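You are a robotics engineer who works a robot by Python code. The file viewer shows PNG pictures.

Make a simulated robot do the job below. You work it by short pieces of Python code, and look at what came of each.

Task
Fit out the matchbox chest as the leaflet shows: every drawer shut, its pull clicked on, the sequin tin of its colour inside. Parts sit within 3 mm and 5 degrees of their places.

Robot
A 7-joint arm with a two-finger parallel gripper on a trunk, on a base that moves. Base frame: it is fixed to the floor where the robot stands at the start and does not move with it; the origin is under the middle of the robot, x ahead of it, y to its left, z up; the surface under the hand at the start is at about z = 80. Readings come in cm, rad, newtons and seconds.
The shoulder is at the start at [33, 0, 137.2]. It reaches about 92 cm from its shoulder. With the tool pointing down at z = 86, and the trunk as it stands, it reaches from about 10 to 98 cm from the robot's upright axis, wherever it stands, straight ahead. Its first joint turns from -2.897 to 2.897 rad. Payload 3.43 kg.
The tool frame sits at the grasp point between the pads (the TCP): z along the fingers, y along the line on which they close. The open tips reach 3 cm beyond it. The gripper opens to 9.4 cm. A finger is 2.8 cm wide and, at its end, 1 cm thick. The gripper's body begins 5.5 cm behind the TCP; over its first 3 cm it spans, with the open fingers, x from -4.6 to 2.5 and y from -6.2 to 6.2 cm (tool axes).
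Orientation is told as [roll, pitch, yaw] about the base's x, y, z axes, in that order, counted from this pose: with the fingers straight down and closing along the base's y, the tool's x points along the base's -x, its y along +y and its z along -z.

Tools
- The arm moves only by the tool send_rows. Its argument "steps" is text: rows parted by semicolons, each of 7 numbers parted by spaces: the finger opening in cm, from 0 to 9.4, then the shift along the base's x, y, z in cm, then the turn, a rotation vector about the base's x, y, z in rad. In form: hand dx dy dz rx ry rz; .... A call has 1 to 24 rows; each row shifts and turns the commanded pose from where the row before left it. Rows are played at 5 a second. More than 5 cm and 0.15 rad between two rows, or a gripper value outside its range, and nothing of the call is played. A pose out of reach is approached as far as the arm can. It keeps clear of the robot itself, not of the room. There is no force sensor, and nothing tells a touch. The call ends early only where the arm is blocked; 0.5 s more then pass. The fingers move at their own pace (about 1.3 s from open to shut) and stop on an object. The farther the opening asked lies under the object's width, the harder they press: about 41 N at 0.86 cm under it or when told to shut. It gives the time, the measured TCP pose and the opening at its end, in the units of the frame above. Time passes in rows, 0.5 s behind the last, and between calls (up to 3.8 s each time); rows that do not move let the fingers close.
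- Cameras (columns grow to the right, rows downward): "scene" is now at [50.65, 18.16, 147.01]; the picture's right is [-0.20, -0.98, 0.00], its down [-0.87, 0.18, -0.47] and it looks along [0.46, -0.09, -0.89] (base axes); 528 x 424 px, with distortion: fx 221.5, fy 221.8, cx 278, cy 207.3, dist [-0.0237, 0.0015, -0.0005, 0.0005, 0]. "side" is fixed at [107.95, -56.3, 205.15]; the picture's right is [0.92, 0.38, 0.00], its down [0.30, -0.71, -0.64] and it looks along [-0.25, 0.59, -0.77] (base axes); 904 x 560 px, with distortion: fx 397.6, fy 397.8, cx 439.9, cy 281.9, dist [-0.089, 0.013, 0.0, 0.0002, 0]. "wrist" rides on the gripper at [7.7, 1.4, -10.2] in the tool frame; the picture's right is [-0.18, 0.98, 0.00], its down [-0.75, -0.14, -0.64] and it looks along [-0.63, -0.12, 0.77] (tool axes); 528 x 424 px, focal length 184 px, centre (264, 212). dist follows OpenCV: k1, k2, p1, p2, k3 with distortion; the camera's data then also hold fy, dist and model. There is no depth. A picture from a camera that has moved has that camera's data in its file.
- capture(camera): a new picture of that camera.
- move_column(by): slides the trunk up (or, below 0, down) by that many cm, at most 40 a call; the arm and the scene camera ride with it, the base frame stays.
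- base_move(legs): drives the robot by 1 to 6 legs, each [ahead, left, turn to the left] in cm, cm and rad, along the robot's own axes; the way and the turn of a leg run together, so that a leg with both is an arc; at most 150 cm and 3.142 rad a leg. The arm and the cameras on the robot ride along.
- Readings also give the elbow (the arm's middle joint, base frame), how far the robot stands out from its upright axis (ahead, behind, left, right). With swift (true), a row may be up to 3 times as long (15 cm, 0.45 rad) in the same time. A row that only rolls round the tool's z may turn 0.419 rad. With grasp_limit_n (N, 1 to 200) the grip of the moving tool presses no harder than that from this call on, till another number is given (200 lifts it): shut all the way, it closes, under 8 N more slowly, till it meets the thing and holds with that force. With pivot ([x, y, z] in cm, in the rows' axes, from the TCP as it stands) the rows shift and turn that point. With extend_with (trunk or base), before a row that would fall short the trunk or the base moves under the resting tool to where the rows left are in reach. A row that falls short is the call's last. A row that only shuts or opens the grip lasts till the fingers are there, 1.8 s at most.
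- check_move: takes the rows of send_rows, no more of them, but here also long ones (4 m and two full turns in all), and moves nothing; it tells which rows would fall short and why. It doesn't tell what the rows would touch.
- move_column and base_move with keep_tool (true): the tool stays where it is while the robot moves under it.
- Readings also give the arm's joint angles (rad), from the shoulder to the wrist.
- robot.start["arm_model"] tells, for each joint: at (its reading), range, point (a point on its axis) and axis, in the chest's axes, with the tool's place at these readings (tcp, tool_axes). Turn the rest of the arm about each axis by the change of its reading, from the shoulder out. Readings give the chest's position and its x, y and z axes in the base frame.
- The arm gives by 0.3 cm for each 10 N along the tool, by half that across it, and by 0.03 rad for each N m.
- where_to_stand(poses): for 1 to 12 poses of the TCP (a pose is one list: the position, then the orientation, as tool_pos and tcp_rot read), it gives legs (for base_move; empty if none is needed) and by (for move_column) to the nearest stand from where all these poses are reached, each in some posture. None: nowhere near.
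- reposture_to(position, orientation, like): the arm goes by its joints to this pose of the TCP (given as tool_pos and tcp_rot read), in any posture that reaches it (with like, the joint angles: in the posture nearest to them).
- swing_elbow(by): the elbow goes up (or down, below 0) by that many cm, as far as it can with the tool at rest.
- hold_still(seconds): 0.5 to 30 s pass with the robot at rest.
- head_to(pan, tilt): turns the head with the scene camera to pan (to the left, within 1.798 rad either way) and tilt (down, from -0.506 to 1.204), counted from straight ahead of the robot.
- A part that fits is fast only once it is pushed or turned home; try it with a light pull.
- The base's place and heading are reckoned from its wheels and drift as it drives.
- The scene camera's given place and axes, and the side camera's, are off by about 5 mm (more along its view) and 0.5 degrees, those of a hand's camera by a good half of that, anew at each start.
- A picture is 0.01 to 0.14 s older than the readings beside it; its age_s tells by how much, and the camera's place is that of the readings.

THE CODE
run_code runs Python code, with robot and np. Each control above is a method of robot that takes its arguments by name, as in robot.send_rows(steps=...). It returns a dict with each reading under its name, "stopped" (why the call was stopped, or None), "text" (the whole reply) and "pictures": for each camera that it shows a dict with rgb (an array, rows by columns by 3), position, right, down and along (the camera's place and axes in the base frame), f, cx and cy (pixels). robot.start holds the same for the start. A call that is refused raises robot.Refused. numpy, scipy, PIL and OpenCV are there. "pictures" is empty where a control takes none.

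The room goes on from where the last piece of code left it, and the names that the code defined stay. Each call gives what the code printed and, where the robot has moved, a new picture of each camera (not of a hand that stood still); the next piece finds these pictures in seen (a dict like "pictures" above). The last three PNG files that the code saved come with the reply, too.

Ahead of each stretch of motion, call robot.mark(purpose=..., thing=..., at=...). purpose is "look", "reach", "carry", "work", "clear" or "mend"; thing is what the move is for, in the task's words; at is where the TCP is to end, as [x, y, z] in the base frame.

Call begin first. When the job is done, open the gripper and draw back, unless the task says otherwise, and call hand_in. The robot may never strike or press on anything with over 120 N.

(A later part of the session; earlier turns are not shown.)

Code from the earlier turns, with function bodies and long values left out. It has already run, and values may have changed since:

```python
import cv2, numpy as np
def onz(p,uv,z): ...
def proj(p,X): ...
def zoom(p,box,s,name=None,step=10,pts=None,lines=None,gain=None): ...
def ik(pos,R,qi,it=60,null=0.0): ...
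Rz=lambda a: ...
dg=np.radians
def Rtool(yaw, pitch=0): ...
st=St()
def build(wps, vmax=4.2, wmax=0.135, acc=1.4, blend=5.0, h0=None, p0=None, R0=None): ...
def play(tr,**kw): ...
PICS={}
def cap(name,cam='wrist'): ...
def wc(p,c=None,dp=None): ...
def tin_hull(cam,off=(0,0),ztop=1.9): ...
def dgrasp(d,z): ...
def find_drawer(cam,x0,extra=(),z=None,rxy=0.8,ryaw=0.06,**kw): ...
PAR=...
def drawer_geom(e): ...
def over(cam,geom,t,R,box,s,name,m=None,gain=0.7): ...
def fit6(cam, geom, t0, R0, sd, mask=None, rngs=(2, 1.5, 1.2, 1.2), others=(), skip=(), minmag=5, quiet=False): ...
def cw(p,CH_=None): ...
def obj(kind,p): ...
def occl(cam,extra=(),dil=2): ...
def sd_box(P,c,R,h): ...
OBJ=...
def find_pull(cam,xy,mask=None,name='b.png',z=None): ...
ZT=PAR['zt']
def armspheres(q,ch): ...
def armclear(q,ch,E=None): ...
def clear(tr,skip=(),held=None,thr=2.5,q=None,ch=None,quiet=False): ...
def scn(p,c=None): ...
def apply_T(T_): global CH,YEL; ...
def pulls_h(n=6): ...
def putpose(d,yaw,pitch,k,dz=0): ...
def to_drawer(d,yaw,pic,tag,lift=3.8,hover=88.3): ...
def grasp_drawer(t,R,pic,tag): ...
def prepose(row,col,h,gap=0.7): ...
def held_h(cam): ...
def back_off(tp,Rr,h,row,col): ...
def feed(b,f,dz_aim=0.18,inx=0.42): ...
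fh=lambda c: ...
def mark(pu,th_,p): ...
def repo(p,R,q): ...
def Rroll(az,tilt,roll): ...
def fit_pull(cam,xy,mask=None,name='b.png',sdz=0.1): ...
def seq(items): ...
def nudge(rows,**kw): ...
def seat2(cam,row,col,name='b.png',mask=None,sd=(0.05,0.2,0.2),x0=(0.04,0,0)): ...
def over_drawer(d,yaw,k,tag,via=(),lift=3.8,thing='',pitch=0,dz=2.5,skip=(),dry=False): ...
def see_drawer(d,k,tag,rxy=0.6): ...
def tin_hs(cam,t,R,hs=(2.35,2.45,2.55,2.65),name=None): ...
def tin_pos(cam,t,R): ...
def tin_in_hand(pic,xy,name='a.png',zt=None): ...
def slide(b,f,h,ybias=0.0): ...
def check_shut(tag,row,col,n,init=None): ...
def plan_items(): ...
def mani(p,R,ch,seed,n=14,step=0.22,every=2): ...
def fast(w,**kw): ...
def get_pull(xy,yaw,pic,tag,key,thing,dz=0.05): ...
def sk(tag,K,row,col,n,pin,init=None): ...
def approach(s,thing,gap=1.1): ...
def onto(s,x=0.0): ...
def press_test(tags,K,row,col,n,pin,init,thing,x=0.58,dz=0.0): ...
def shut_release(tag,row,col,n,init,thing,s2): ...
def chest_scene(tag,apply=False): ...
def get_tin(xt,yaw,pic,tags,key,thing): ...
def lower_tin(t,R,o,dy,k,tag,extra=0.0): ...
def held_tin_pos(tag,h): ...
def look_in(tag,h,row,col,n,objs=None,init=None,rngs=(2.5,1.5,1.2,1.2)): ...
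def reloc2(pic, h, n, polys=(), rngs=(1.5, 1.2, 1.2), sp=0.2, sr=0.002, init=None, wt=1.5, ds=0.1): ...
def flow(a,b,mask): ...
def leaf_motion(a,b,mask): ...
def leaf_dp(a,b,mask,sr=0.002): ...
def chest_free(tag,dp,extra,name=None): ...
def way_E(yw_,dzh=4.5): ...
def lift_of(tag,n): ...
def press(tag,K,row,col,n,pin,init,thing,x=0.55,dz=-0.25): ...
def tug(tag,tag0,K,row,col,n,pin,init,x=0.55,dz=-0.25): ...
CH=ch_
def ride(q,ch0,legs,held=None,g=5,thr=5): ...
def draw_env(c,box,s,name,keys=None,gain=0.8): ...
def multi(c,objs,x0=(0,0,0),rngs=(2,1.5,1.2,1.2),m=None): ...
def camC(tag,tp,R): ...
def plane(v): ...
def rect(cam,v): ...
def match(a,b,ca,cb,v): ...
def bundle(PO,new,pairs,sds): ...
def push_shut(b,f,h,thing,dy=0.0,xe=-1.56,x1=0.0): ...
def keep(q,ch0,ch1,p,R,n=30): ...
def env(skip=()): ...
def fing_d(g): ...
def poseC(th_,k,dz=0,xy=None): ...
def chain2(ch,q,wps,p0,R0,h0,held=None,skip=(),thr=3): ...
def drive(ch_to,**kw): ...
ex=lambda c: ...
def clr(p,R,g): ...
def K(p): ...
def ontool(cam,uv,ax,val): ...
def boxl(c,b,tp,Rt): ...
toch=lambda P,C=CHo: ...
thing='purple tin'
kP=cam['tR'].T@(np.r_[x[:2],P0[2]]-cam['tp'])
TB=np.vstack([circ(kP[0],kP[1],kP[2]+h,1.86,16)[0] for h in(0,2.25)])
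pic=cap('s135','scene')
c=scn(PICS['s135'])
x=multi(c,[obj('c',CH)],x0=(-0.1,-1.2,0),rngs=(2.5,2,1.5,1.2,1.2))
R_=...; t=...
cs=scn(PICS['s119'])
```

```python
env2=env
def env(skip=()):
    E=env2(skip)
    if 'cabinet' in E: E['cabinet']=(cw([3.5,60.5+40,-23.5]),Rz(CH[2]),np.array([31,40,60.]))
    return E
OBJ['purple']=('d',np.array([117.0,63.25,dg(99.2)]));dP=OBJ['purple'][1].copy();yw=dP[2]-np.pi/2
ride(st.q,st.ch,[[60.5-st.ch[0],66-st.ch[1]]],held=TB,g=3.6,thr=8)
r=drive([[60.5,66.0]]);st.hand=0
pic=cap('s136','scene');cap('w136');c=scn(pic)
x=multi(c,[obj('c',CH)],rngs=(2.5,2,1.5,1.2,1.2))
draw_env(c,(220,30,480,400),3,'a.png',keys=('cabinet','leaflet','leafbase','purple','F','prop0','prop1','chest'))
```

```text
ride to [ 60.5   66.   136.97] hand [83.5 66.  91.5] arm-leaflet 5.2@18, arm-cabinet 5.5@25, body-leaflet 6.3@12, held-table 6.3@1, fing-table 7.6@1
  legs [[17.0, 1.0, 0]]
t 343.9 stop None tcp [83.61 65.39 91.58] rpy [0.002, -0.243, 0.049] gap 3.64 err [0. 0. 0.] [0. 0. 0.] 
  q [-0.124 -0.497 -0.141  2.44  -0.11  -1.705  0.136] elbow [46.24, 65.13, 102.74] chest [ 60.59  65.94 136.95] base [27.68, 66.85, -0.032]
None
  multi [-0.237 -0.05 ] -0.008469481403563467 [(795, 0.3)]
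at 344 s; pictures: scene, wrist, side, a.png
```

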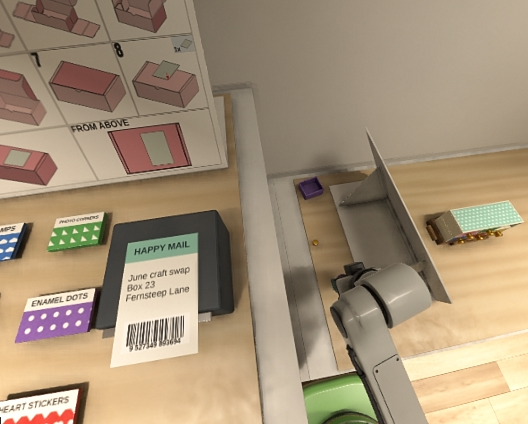

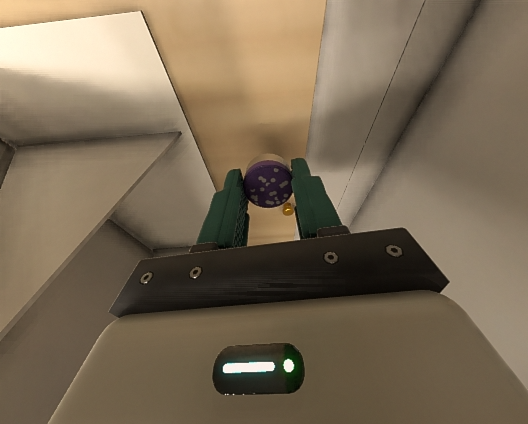

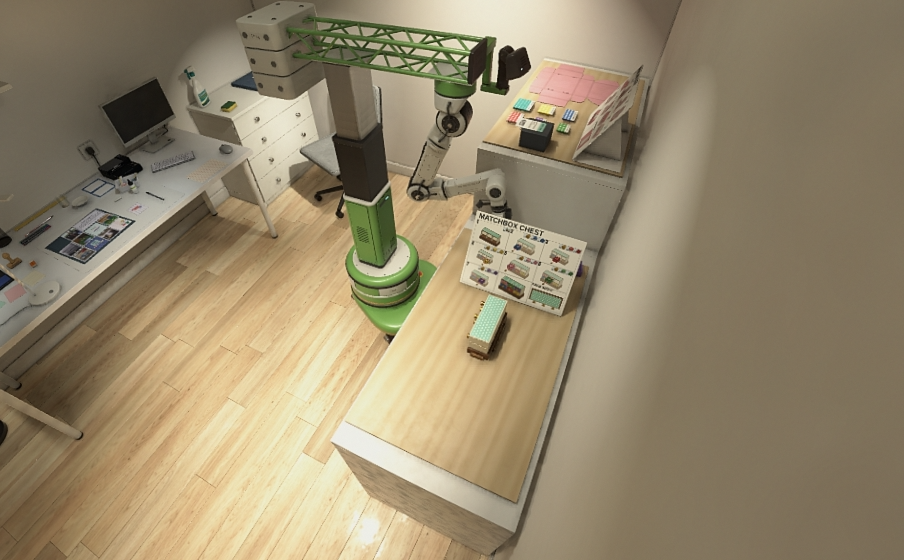

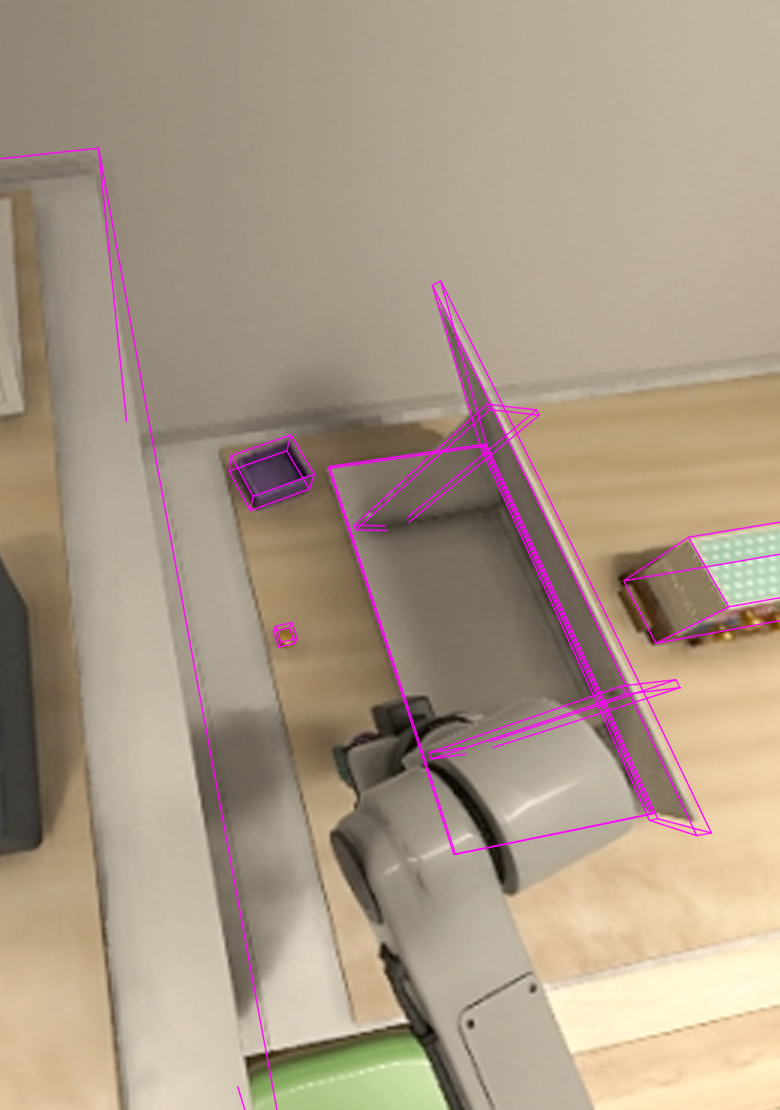

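```python
apply_T(x)
t,R_=fit6(c,drawer_geom(PAR),np.r_[OBJ['purple'][1][:2],ZT],Rz(OBJ['purple'][1][2]),[.6,.6,.01,.001,.001,.04],np.zeros((424,528),bool),rngs=(2,1.5,1.2,1.2));print(t,np.degrees(np.arctan2(R_[1,0],R_[0,0])))
over(c,drawer_geom(PAR),t,R_,(290,168,335,208),14,'b.png')
OBJ['purple']=('d',np.r_[t[:2],dg(99)]);dP=OBJ['purple'][1].copy();yw=dP[2]-np.pi/2
pp,Rp=putpose(dP,yw,0,kP,3.6);print(pp)
p1=np.array([104,64.3,90.3]);R1=Rtool(dg(6),dg(4))
tr=build([(p1,R1,0)],acc=1.2);q1=clear(tr,held=TB,thr=5)
chain2(st.ch,q1,[(pp+[-3,0.2,1.0],Rp,3.6,2),(pp,Rp,3.6)],p1,R1,3.6,held=TB,thr=5)
mark('carry',thing,pp-[0,0,3.6]);play(tr);pic=cap('w137')
print(armclear(st.q,st.ch))
chain2(st.ch,st.q,[(pp+[-3,0.2,1.0],Rp,3.6,2),(pp,Rp,3.6)],p1,R1,3.6,held=TB,thr=5)
cam=wc(pic);over(cam,drawer_geom(PAR),t,R_,(205,140,345,260),7,'a.png')
```

```text
fit6 d [ 0.07   0.131 -0.   ] [ 0.002  0.004 -0.075] sd [0.028 0.028 0.01 ] [0.057 0.057 0.721] n 287 med 0.3
[116.628  63.245  80.639] 99.11689544805984
[116.551  63.262  88.79 ]
  rows 9 ik err 0.0 margin 0.09 q [-0.11  0.17  0.    1.81 -0.   -1.91  0.01] elbow [ 70.  67. 101.] | near: held-F 4.1@5, arm-leaflet 5.2@0, arm-cabinet 5.3@8
  rows 7 ik err 0.0 margin 0.1 q [-0.03  0.55 -0.06  1.2   0.03 -1.75 -0.07] elbow [ 83.  67. 107.] | near: held-purple 0.7@6, fing-purple 2.0@6, body-wall 3.4@6, held-table 3.9@6, arm-wall 4.0@6, arm-leaflet 4.9@6, arm-cabinet 5.3@3
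t 345.9 stop None tcp [103.84  64.33  90.39] rpy [-0.002, -0.073, 0.102] gap 3.64 err [-0.16  0.03  0.09] [-0.002 -0.003 -0.003] 
  q [-0.089  0.164 -0.059  1.822  0.005 -1.913  0.023] elbow [70.06, 66.7, 100.89] chest [ 60.56  66.03 136.93] base [27.89, 66.99, -0.029]
('cabinet', np.float64(4.1))
  rows 7 ik err 0.0 margin 0.1 q [-0.01  0.55 -0.1   1.2   0.05 -1.75 -0.06] elbow [ 83.  67. 107.] | near: held-purple 0.7@6, fing-purple 2.0@6, body-wall 3.4@6, held-table 3.9@6, arm-wall 4.0@6, arm-leaflet 4.6@6, arm-cabinet 5.3@3
at 346 s; pictures: scene, wrist, side, b.png, a.png
```

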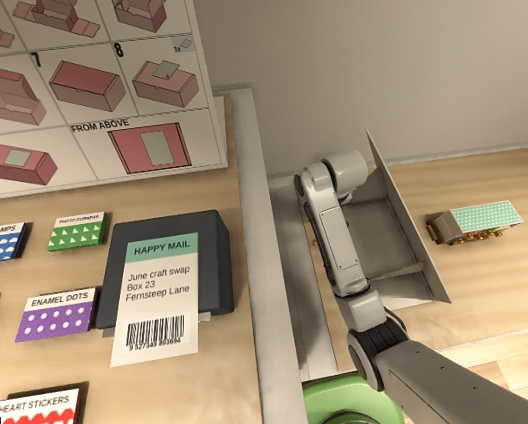

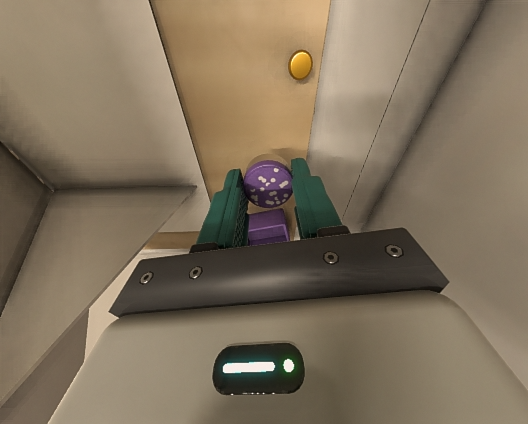

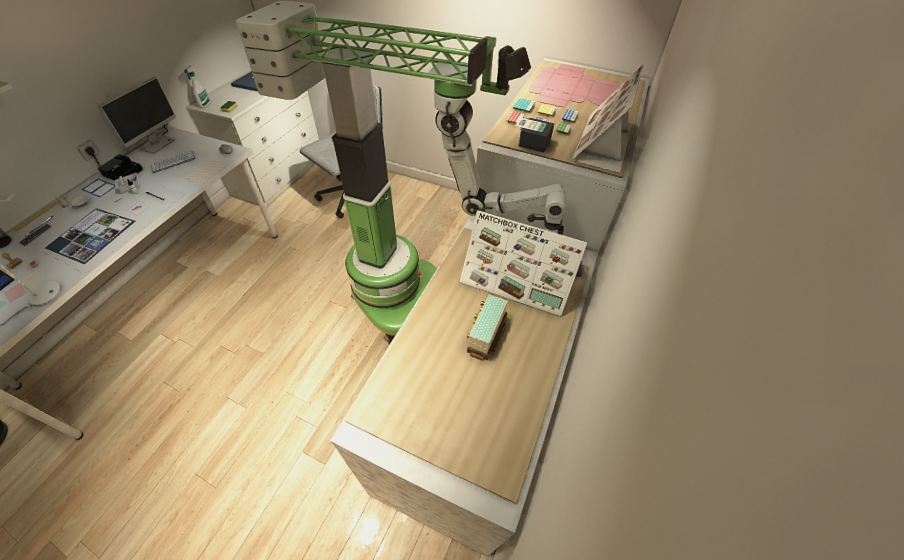

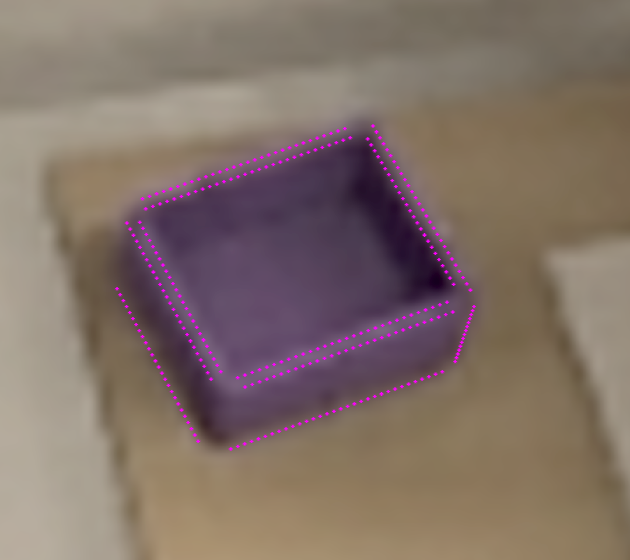

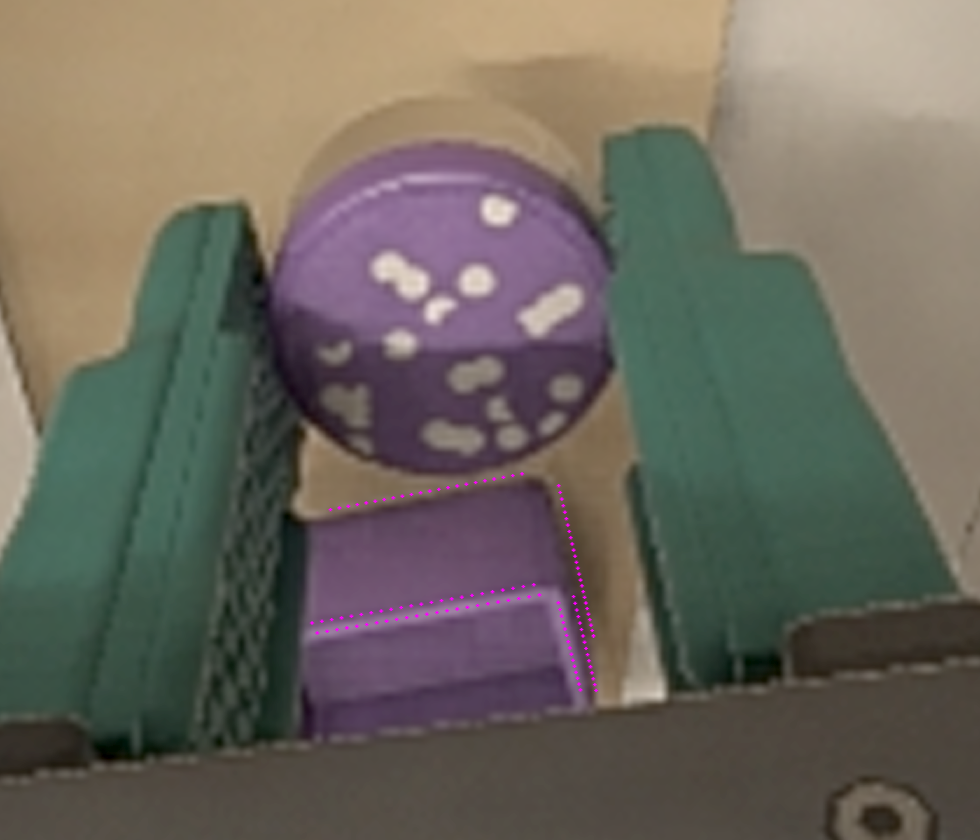

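```python
xF=find_pull(cam,OBJ['F'][1],name='c.png');print(OBJ['F'])
dP=dP+[0.12,-0.2,0];OBJ['purple']=('d',dP.copy());pp,Rp=putpose(dP,yw,0,kP,3.5)
tr=build([(pp+[-3,0.2,1.0],Rp,0,2),(pp,Rp,0)],acc=1.1);clear(tr,held=TB,thr=5);play(tr)
t,R_,o,dy=see_drawer(dP,kP,'w138')
```

```text
pull at [97.814 67.427 -0.017] n 63 med 0.25
('p', array([97.98 , 67.248]))
  rows 7 ik err 0.0 margin 0.1 q [-0.01  0.55 -0.1   1.19  0.05 -1.74 -0.06] elbow [ 83.  67. 107.] | near: held-purple 0.6@6, fing-purple 1.9@6, body-wall 3.2@6, held-table 3.8@6, arm-wall 3.8@6, arm-leaflet 4.5@6, arm-cabinet 5.3@0
t 347.8 stop None tcp [116.63  63.09  88.6 ] rpy [-0.005, 0.0, 0.153] gap 3.64 err [-0.041  0.028 -0.09 ] [-0.005 -0.001 -0.004] 
  q [-0.04   0.546 -0.093  1.196  0.042 -1.74  -0.056] elbow [82.89, 66.5, 107.39] chest [ 60.57  66.03 136.93] base [27.89, 66.99, -0.029]
fit [116.809  63.128   1.736  80.64    6.773   5.769   2.969] n 111 med 0.13 p80 0.22
  yaw deg 99.45
  fit6 d [-0.018 -0.025 -0.086] [ 0.006 -0.002 -0.016] sd [0.012 0.013 0.042] [0.056 0.057 0.192] n 140 med 0.1
  drawer [116.837  63.115  80.554] 99.4293019583926 tin top in drawer [0.008 0.144 6.029] yaw off 0.7040611194411729
at 348 s; pictures: scene, wrist, side, c.png, a.png
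```

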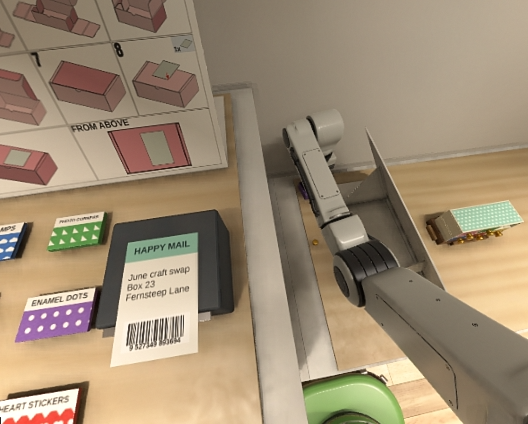

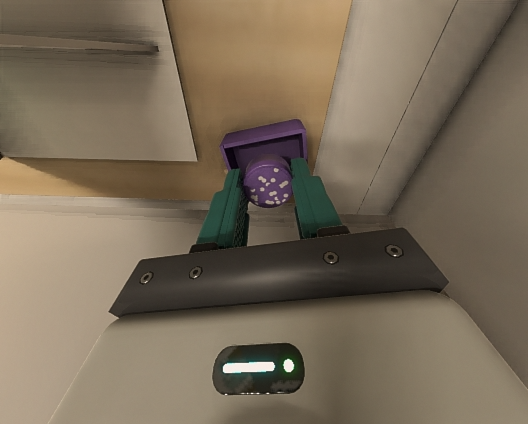

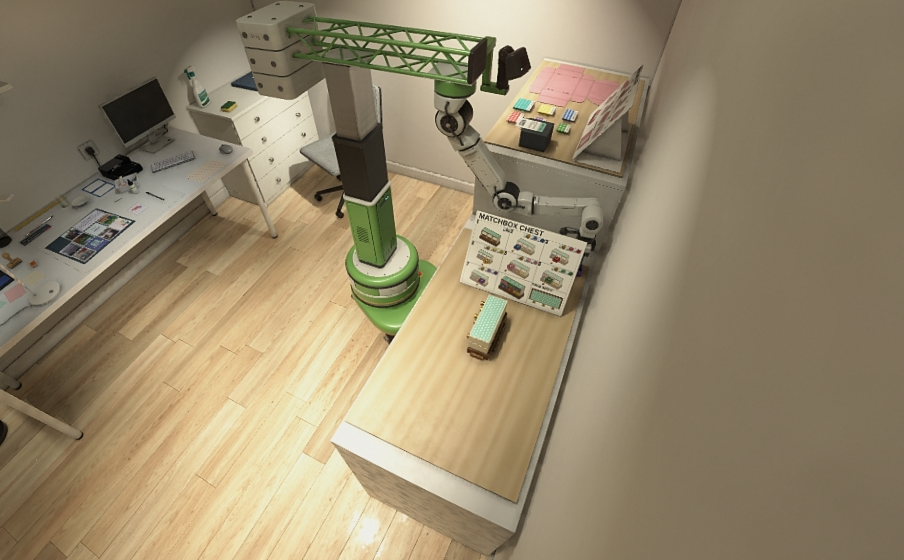

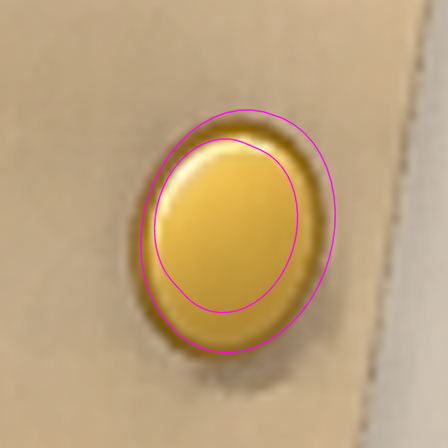

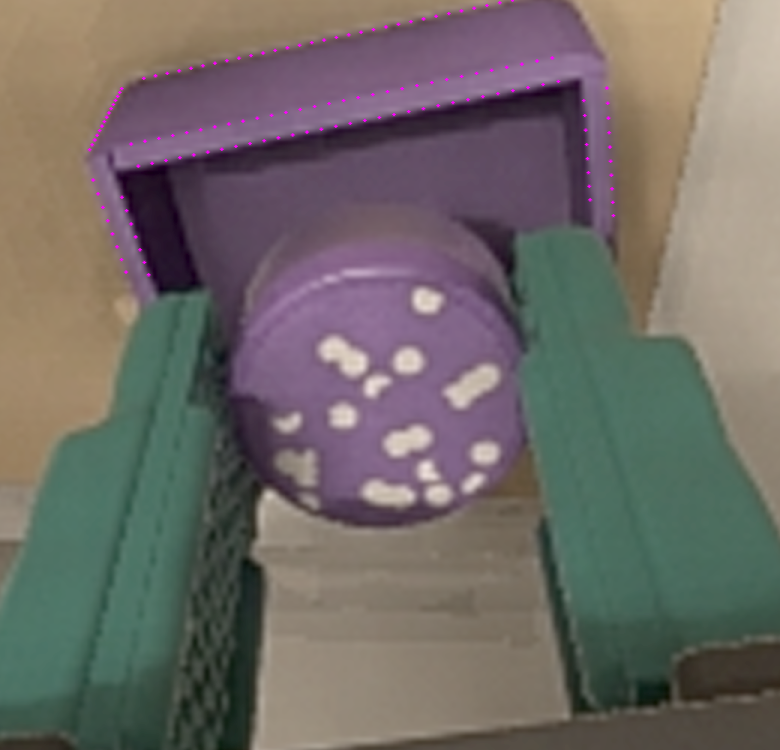

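```python
kP=np.array([-0.10,-0.03,2.05]);cam=wc(PICS['w138']);o=R_.T@(cam['tp']+cam['tR']@kP-t);print(o)
t2,R2,o2=lower_tin(t,R_,o,dy,kP,'w139',extra=0.02)
```

```text
[0.007 0.117 5.979]
  lower 3.57 shift [ 0.117  0.012 -0.   ]
t 349.0 stop None tcp [116.62  63.12  85.04] rpy [-0.005, 0.0, 0.162] gap 3.64 err [-0.168  0.045 -0.08 ] [-0.005 -0.001 -0.005] 
  q [-0.035  0.55  -0.105  1.084  0.049 -1.63  -0.063] elbow [83.16, 66.39, 107.21] chest [ 60.56  66.03 136.94] base [27.89, 66.99, -0.029]
  fit6 d [-0.045  0.029 -0.085] [ 0.    -0.004  0.043] sd [0.011 0.011 0.02 ] [0.055 0.057 0.168] n 149 med 0.15
  tin top in drawer (by grip) [-0.066  0.068  2.465]
  tin in drawer [-0.107 -0.002] 0.2
at 349 s; pictures: scene, wrist, side, a.png
```

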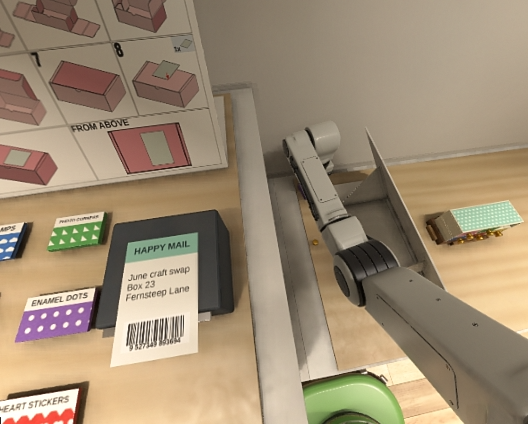

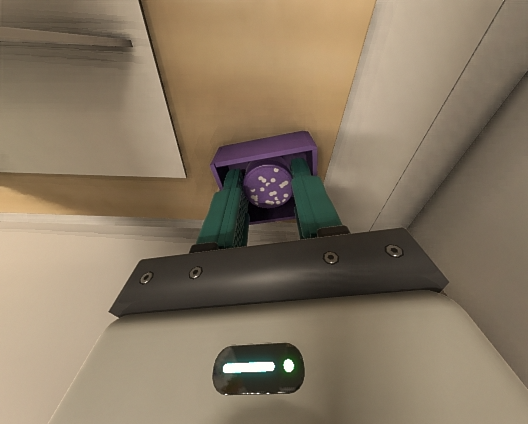

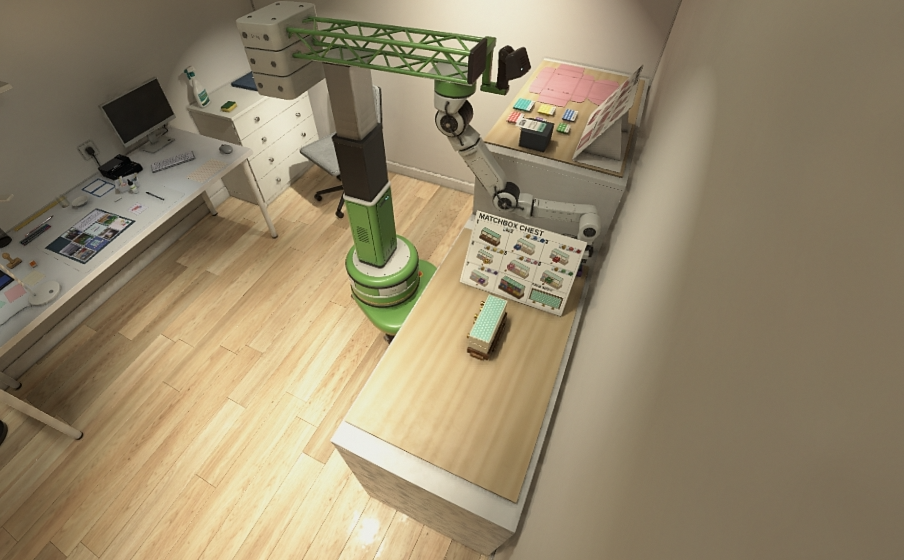

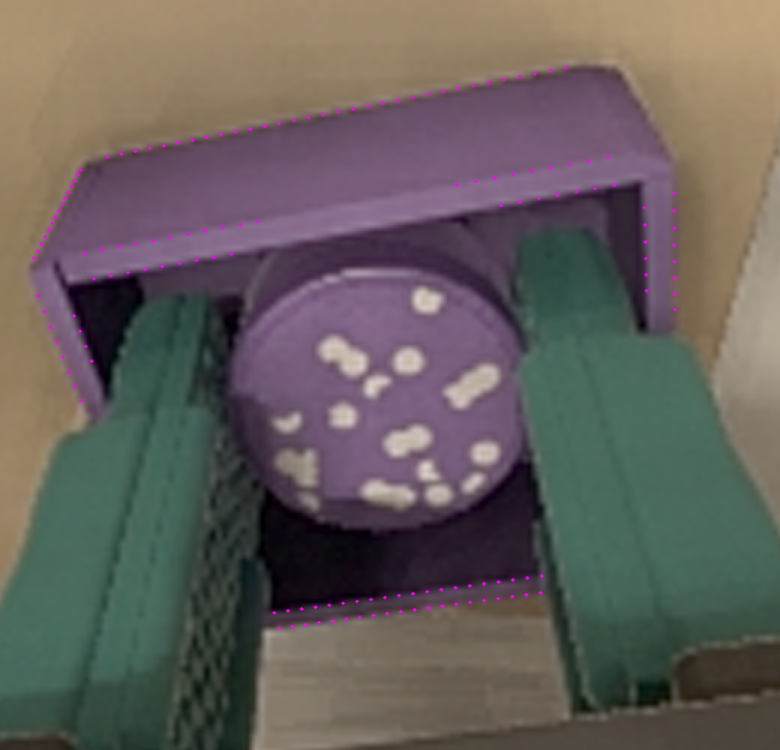

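```python
p1=st.p+R2@[0.07,-0.03,0]+[0,0,-0.05];R1=st.R.copy()
play([(0,p1,R1),(0,p1,R1),(4.05,p1,R1)])
pic=cap('w140');cam=wc(pic);m=occl(cam,[tin_hull(cam,kP[:2],kP[2]-0.12)])
t2,R2=fit6(cam,drawer_geom(PAR),t2,R2,[.2,.2,.15,.001,.001,.02],m,rngs=(2,1.5,1.2,1.2));over(cam,drawer_geom(PAR),t2,R2,(205,120,335,245),6,'a.png',m);tin_pos(cam,t2,R2)
dP=np.r_[t2[:2],np.arctan2(R2[1,0],R2[0,0])];OBJ['purple']=('d',dP.copy());print(dP)
# wall and leaflet check in this wrist picture
for u,z in[((20,226),79.6),((190,234),79.6),((186,178),ZT+.2),((407,228),79.6)]: print(u,np.round(toch(onz(cam,u,z),CH),1))
draw_env(cam,(0,0,528,300),2.2,'b.png',keys=('leaflet','leafbase','prop0','table','cabinet'))
for hv,dyy in((88.2,0),(87.6,0.8),(87.6,1.5)):
    ph=dgrasp(dP,hv)+Rz(dP[2])@[dyy,0,0]
    w=[(st.p+[0,0,3.0],st.R,4.05,1.0),(ph,Rtool(dP[2]),7.4)];print(hv,dyy)
    q1=clear(build(w,acc=1.2)[3:],thr=3.5)
    chain2(st.ch,q1,[(dgrasp(dP,84.4),Rtool(dP[2]),6.7)],ph,Rtool(dP[2]),7.4,skip=('purple',),thr=3.5)
```

```text
t 350.0 stop None tcp [116.74  63.12  84.86] rpy [-0.005, 0.001, 0.162] gap 4.06 err [-0.066 -0.029 -0.21 ] [-0.005  0.    -0.005] 
  q [-0.037  0.552 -0.105  1.075  0.051 -1.625 -0.061] elbow [83.24, 66.73, 107.61] chest [ 60.57  66.04 136.92] base [27.89, 66.99, -0.029]
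  fit6 d [-0.005 -0.008  0.13 ] [ 0.003 -0.006 -0.138] sd [0.011 0.01  0.019] [0.055 0.057 0.162] n 147 med 0.12
  tin in drawer [-0.028 -0.018] 0.2
[116.825  63.062   1.734]
(20, 226) [34.6 17.4 -1. ]
(190, 234) [35.1 36.3 -1. ]
(186, 178) [26.9 38.1  0.2]
(407, 228) [33. 61. -1.]
88.2 0
  rows 13 ik err 0.0 margin 0.29 q [ 0.2   0.57 -0.38  1.18  0.21 -1.71 -1.58] elbow [ 83.  63. 108.] | near: arm-leaflet 0.8@12, cam-leaflet 1.1@12, fing-purple 1.3@0, fing-wall 2.2@12, body-wall 2.5@12, arm-wall 3.0@12, arm-cabinet 5.8@0
  rows 4 ik err 0.0 margin 0.31 q [ 0.19  0.58 -0.39  1.05  0.21 -1.6  -1.59] elbow [ 84.  63. 108.] | near: fing-table 0.8@3, arm-leaflet 0.9@0, cam-leaflet 1.4@0, fing-wall 2.3@0, body-wall 2.5@0, fing-leafbase 2.5@3, arm-wall 3.0@0
87.6 0.8
  rows 13 ik err 0.0 margin 0.29 q [ 0.19  0.57 -0.39  1.17  0.21 -1.7  -1.57] elbow [ 83.  63. 108.] | near: fing-purple 0.8@8, arm-leaflet 1.2@12, cam-leaflet 2.1@12, fing-wall 2.4@12, body-wall 2.6@5, arm-wall 3.2@12, arm-cabinet 5.7@0
  rows 3 ik err 0.0 margin 0.34 q [ 0.19  0.58 -0.39  1.05  0.21 -1.6  -1.59] elbow [ 84.  63. 108.] | near: fing-table 0.8@2, arm-leaflet 1.1@2, cam-leaflet 2.4@0, body-wall 2.5@2, fing-wall 2.5@0, fing-leafbase 2.5@2, arm-wall 3.0@2, arm-cabinet 7.4@0
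87.6 1.5
  rows 13 ik err 0.0 margin 0.29 q [ 0.18  0.56 -0.39  1.18  0.2  -1.7  -1.56] elbow [ 83.  63. 107.] | near: fing-purple 0.8@8, arm-leaflet 1.4@12, fing-wall 2.6@12, body-wall 2.6@4, cam-leaflet 2.7@12, arm-wall 3.3@12, arm-cabinet 5.6@0
  rows 4 ik err 0.0 margin 0.32 q [ 0.19  0.58 -0.39  1.05  0.21 -1.6  -1.59] elbow [ 84.  63. 108.] | near: fing-table 0.8@3, arm-leaflet 1.1@3, body-wall 2.5@3, fing-leafbase 2.5@3, fing-wall 2.6@0, cam-leaflet 2.7@0, arm-wall 3.0@3, arm-cabinet 6.8@0
at 350 s; pictures: scene, wrist, side, a.png, b.png
```

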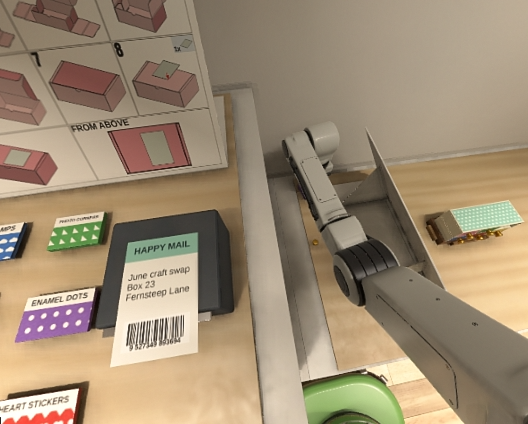

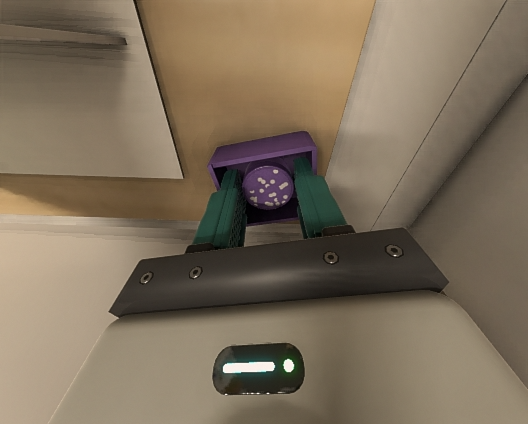

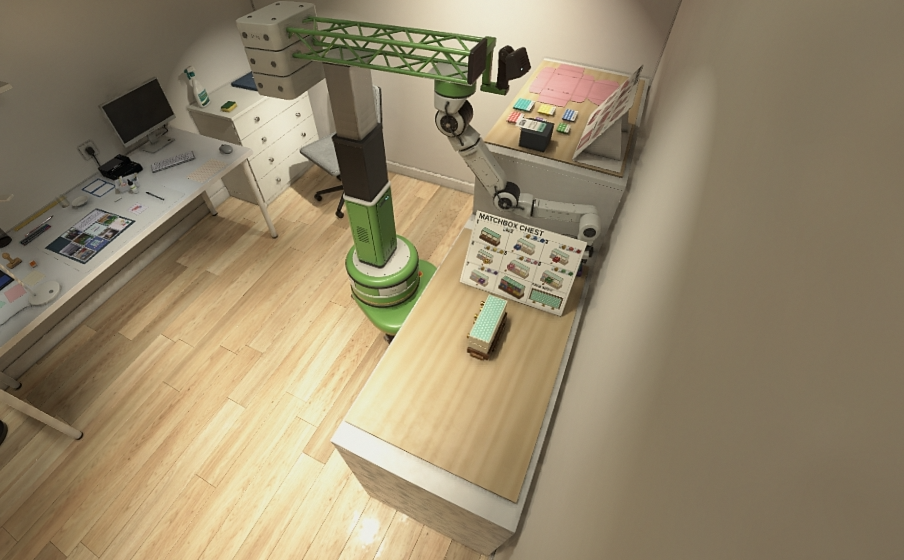

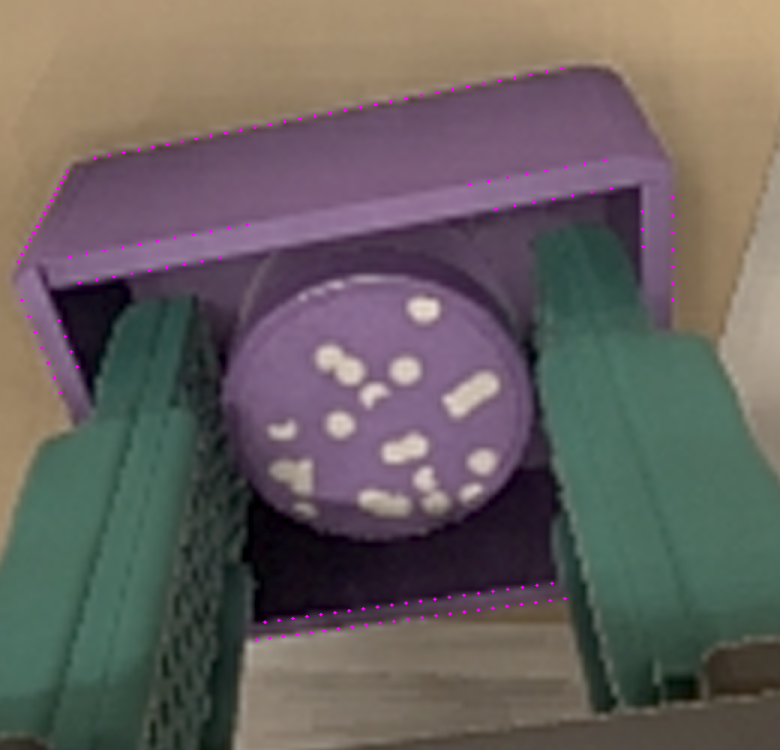

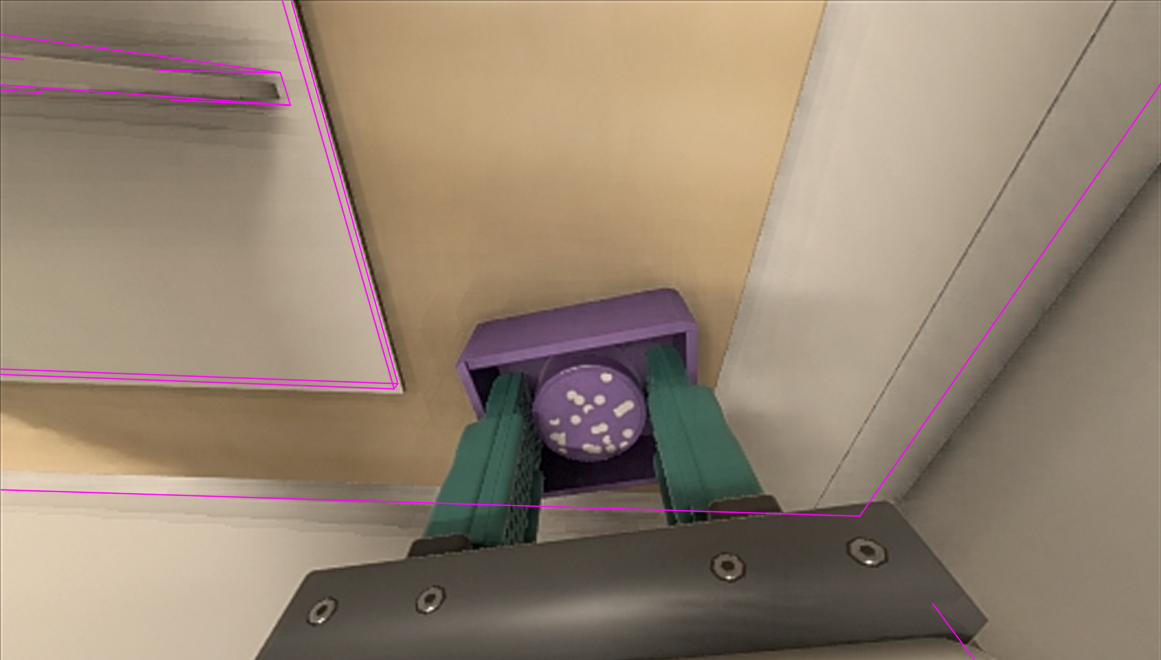

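```python
c=scn(cap('s140','scene'));A=armspheres(st.q,st.ch)
pts=[]
for a in A[:-10]:
    n=a[:3]-c['position'];n/=np.linalg.norm(n);u=np.cross(n,[0,0,1]);u/=np.linalg.norm(u);v=np.cross(n,u)
    pts+=list(proj(c,a[:3]+a[3]*(np.outer(np.cos(np.linspace(0,6.283,40)),u)+np.outer(np.sin(np.linspace(0,6.283,40)),v))))
zoom(c,(260,90,470,340),4.4,'a.png',step=0,pts=np.array(pts),gain=0.8)
E=env();ph=dgrasp(dP,87.6)+Rz(dP[2])@[1.2,0,0]
tr=build([(st.p+[0,0,3.0],st.R,4.05,1.0),(ph,Rtool(dP[2]),7.4)],acc=1.2);q1=clear(tr,quiet=True)
q2=ik(dgrasp(dP,84.4)-st.ch,Rtool(dP[2]),q1)[0]
for q in(st.q,q1,q2):
    A=armspheres(q,st.ch);print(np.round(sd_box(A[:,:3],*E['leaflet'])-A[:,3],1))
```

```text
[10.9 11.4 11.8 12.3 12.8 13.2 13.7 14.2 14.7 10.   9.2  8.4  7.7  6.7  9.6 12.1 11.3  9.2  5.3 28.1 24.4 20.8 17.4 14.2 11.4  9.3  7.7  6.8  6.7]
[ 6.7  7.2  7.8  8.4  8.9  9.5 10.2 10.8 11.4  5.8  5.   4.3  3.7  3.4  6.4  8.8  7.2  5.1  1.3 28.1 24.3 20.5 16.8 13.3 10.1  7.4  5.1  3.4  2.7]
[ 6.4  6.9  7.4  7.9  8.4  8.9  9.5 10.  10.5  5.5  4.7  4.   3.5  2.8  5.6  7.9  7.8  4.9  1.1 28.1 24.3 20.5 16.8 13.4 10.2  7.4  5.1  3.3  2.5]
at 350 s; pictures: a.png
```

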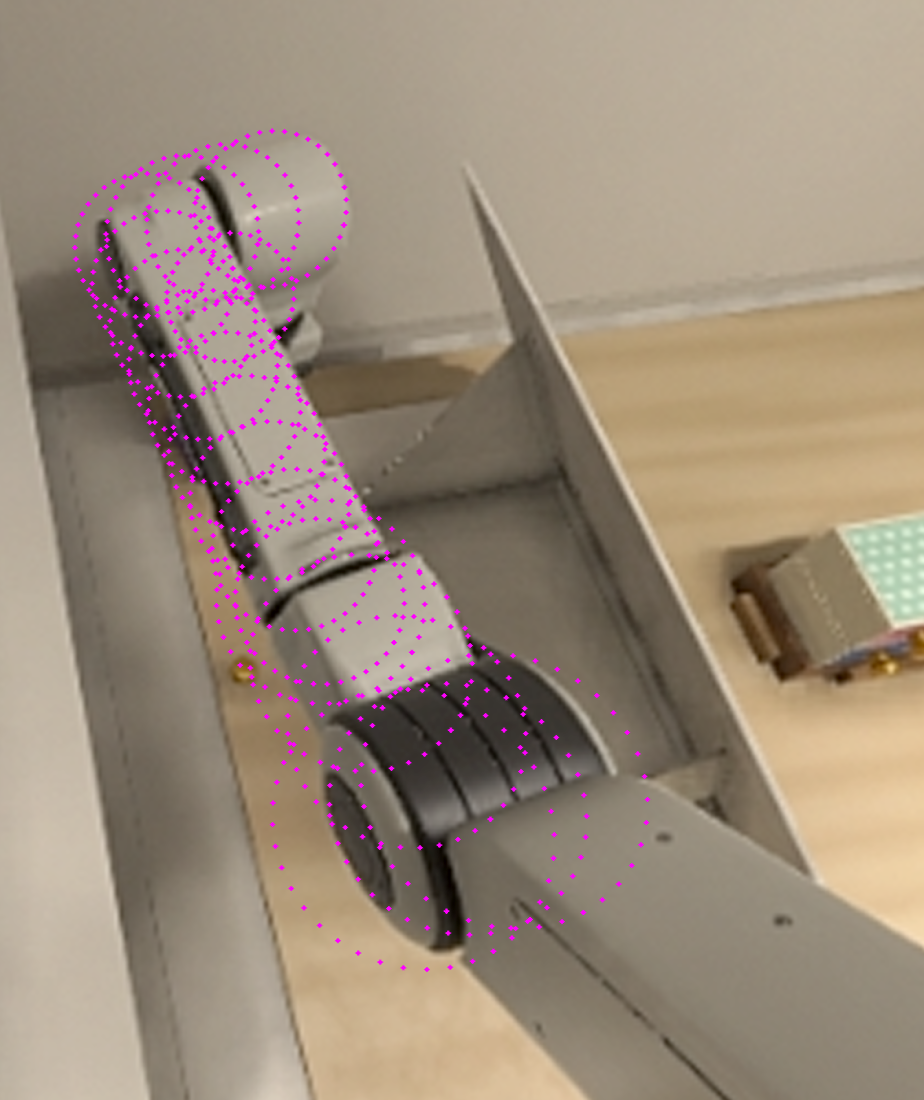

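```python
thing='purple drawer'
ph=dgrasp(dP,87.8)+Rz(dP[2])@[1.1,0,0]
tr=build([(st.p+[0,0,3.2],st.R,4.05,1.0),(ph,Rtool(dP[2]),7.4)],acc=1.2);clear(tr[3:],thr=3)
mark('reach',thing,dgrasp(dP,84.4));play(tr)
pic=cap('w141');cam=wc(pic);x=find_drawer(cam,dP,rxy=0.6,ryaw=0.03,name=None)
t,R_=fit6(cam,drawer_geom(PAR),np.r_[x[:2],ZT],Rz(x[2]),[.2,.2,.1,.001,.001,.02]);over(cam,drawer_geom(PAR),t,R_,(215,130,330,240),6,'a.png');tin_pos(cam,t,R_)
print(armclear(st.q,st.ch))
c=scn(cap('s141','scene'));zoom(c,(260,90,470,340),4.4,'b.png',step=0,gain=0.8)
```

```text
rows 13 ik err 0.0 margin 0.28 q [ 0.19  0.56 -0.39  1.18  0.2  -1.71 -1.56] elbow [ 83.  63. 107.] | near: fing-purple 1.0@8, arm-leaflet 1.2@12, cam-leaflet 2.2@12, fing-wall 2.5@12, body-wall 2.6@5, arm-wall 3.3@12, arm-cabinet 5.6@0
t 354.1 stop None tcp [117.19  61.68  87.81] rpy [-0.001, 0.003, 1.734] gap 7.34 err [ 0.141 -0.013  0.01 ] [-0.003 -0.001  0.   ] 
  q [ 0.164  0.562 -0.398  1.183  0.209 -1.703 -1.555] elbow [83.1, 63.15, 107.49] chest [ 60.57  66.03 136.93] base [27.89, 66.99, -0.029]
fit [116.852  63.171   1.734  80.64    6.773   5.769   2.969] n 227 med 0.12 p80 0.24
  yaw deg 99.35
  fit6 d [ 0.004 -0.001 -0.01 ] [-0.002  0.015 -0.003] sd [0.011 0.006 0.019] [0.057 0.055 0.147] n 282 med 0.12
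  tin in drawer [-0.018  0.023] 0.28
('leaflet', np.float64(1.8))
at 354 s; pictures: scene, wrist, side, a.png, b.png
```

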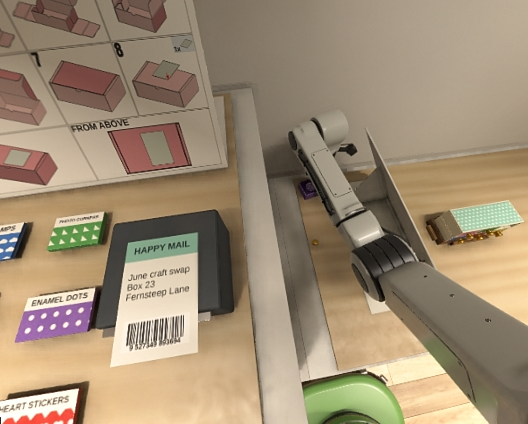

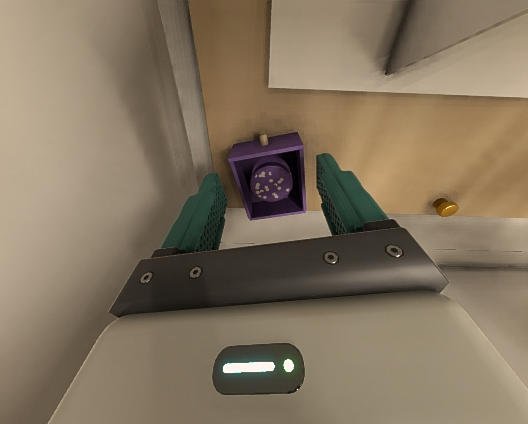

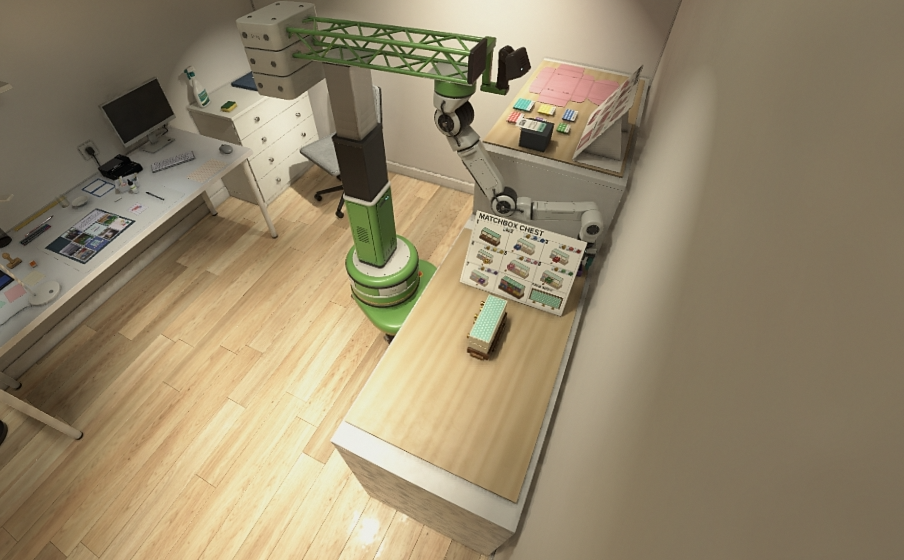

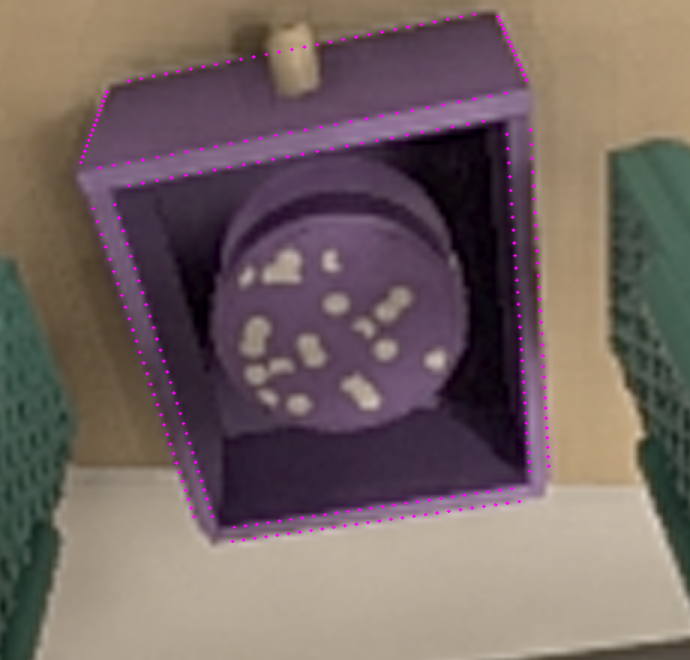

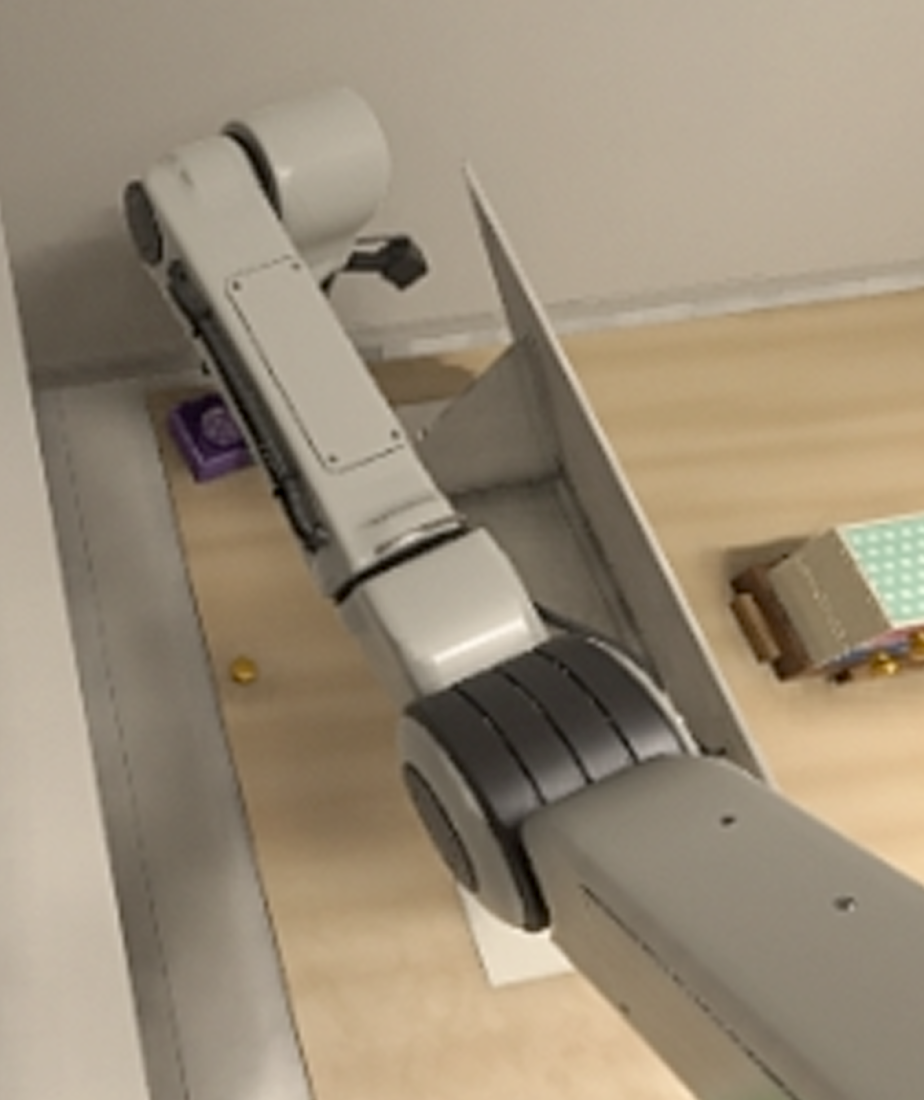

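```python
hP=grasp_drawer(t,R_,PICS['w141'],'w142');held_tin_pos('w142',hP);print(hP)
```

```text
t 355.5 stop None tcp [117.06  60.88  84.52] rpy [0.0, 0.001, 1.732] gap 6.74 err [-0.101  0.177 -0.008] [-0.001 -0.    -0.004] 
  q [ 0.171  0.572 -0.408  1.068  0.216 -1.6   -1.576] elbow [83.25, 63.1, 107.56] chest [ 60.57  66.03 136.93] base [27.89, 66.99, -0.029]
  fit6 d [-0.025 -0.007  0.012] [0.083 0.173 0.122] sd [0.017 0.011 0.023] [0.209 0.238 0.177] n 194 med 0.14
  held [ 2.425 -0.007 -3.838] [0.083 0.173 0.122] back bottom [ 5.812 -0.    -3.848] front bottom [-0.961 -0.014 -3.827]
t 356.7 stop None tcp [117.21  60.91  84.61] rpy [0.0, 0.001, 1.732] gap 5.74 err [0.049 0.207 0.082] [-0.001 -0.    -0.004] 
  q [ 0.171  0.574 -0.408  1.066  0.216 -1.602 -1.576] elbow [83.47, 62.69, 107.73] chest [ 60.56  66.03 136.94] base [27.89, 66.99, -0.029]
  fit6 d [-0.003 -0.009 -0.061] [-0.016  0.228  0.136] sd [0.021 0.012 0.029] [0.217 0.24  0.222] n 150 med 0.18
  held [ 2.422 -0.009 -3.898] [-0.016  0.228  0.136] back bottom [ 5.809 -0.001 -3.912] front bottom [-0.964 -0.017 -3.885]
  tin in drawer [-0.054  0.065] 0.18
(array([ 2.422, -0.009, -3.898]), array([[ 1.   , -0.002,  0.004],
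       [ 0.002,  1.   ,  0.   ],
       [-0.004, -0.   ,  1.   ]]))
at 357 s; pictures: scene, wrist, side, b.png
```

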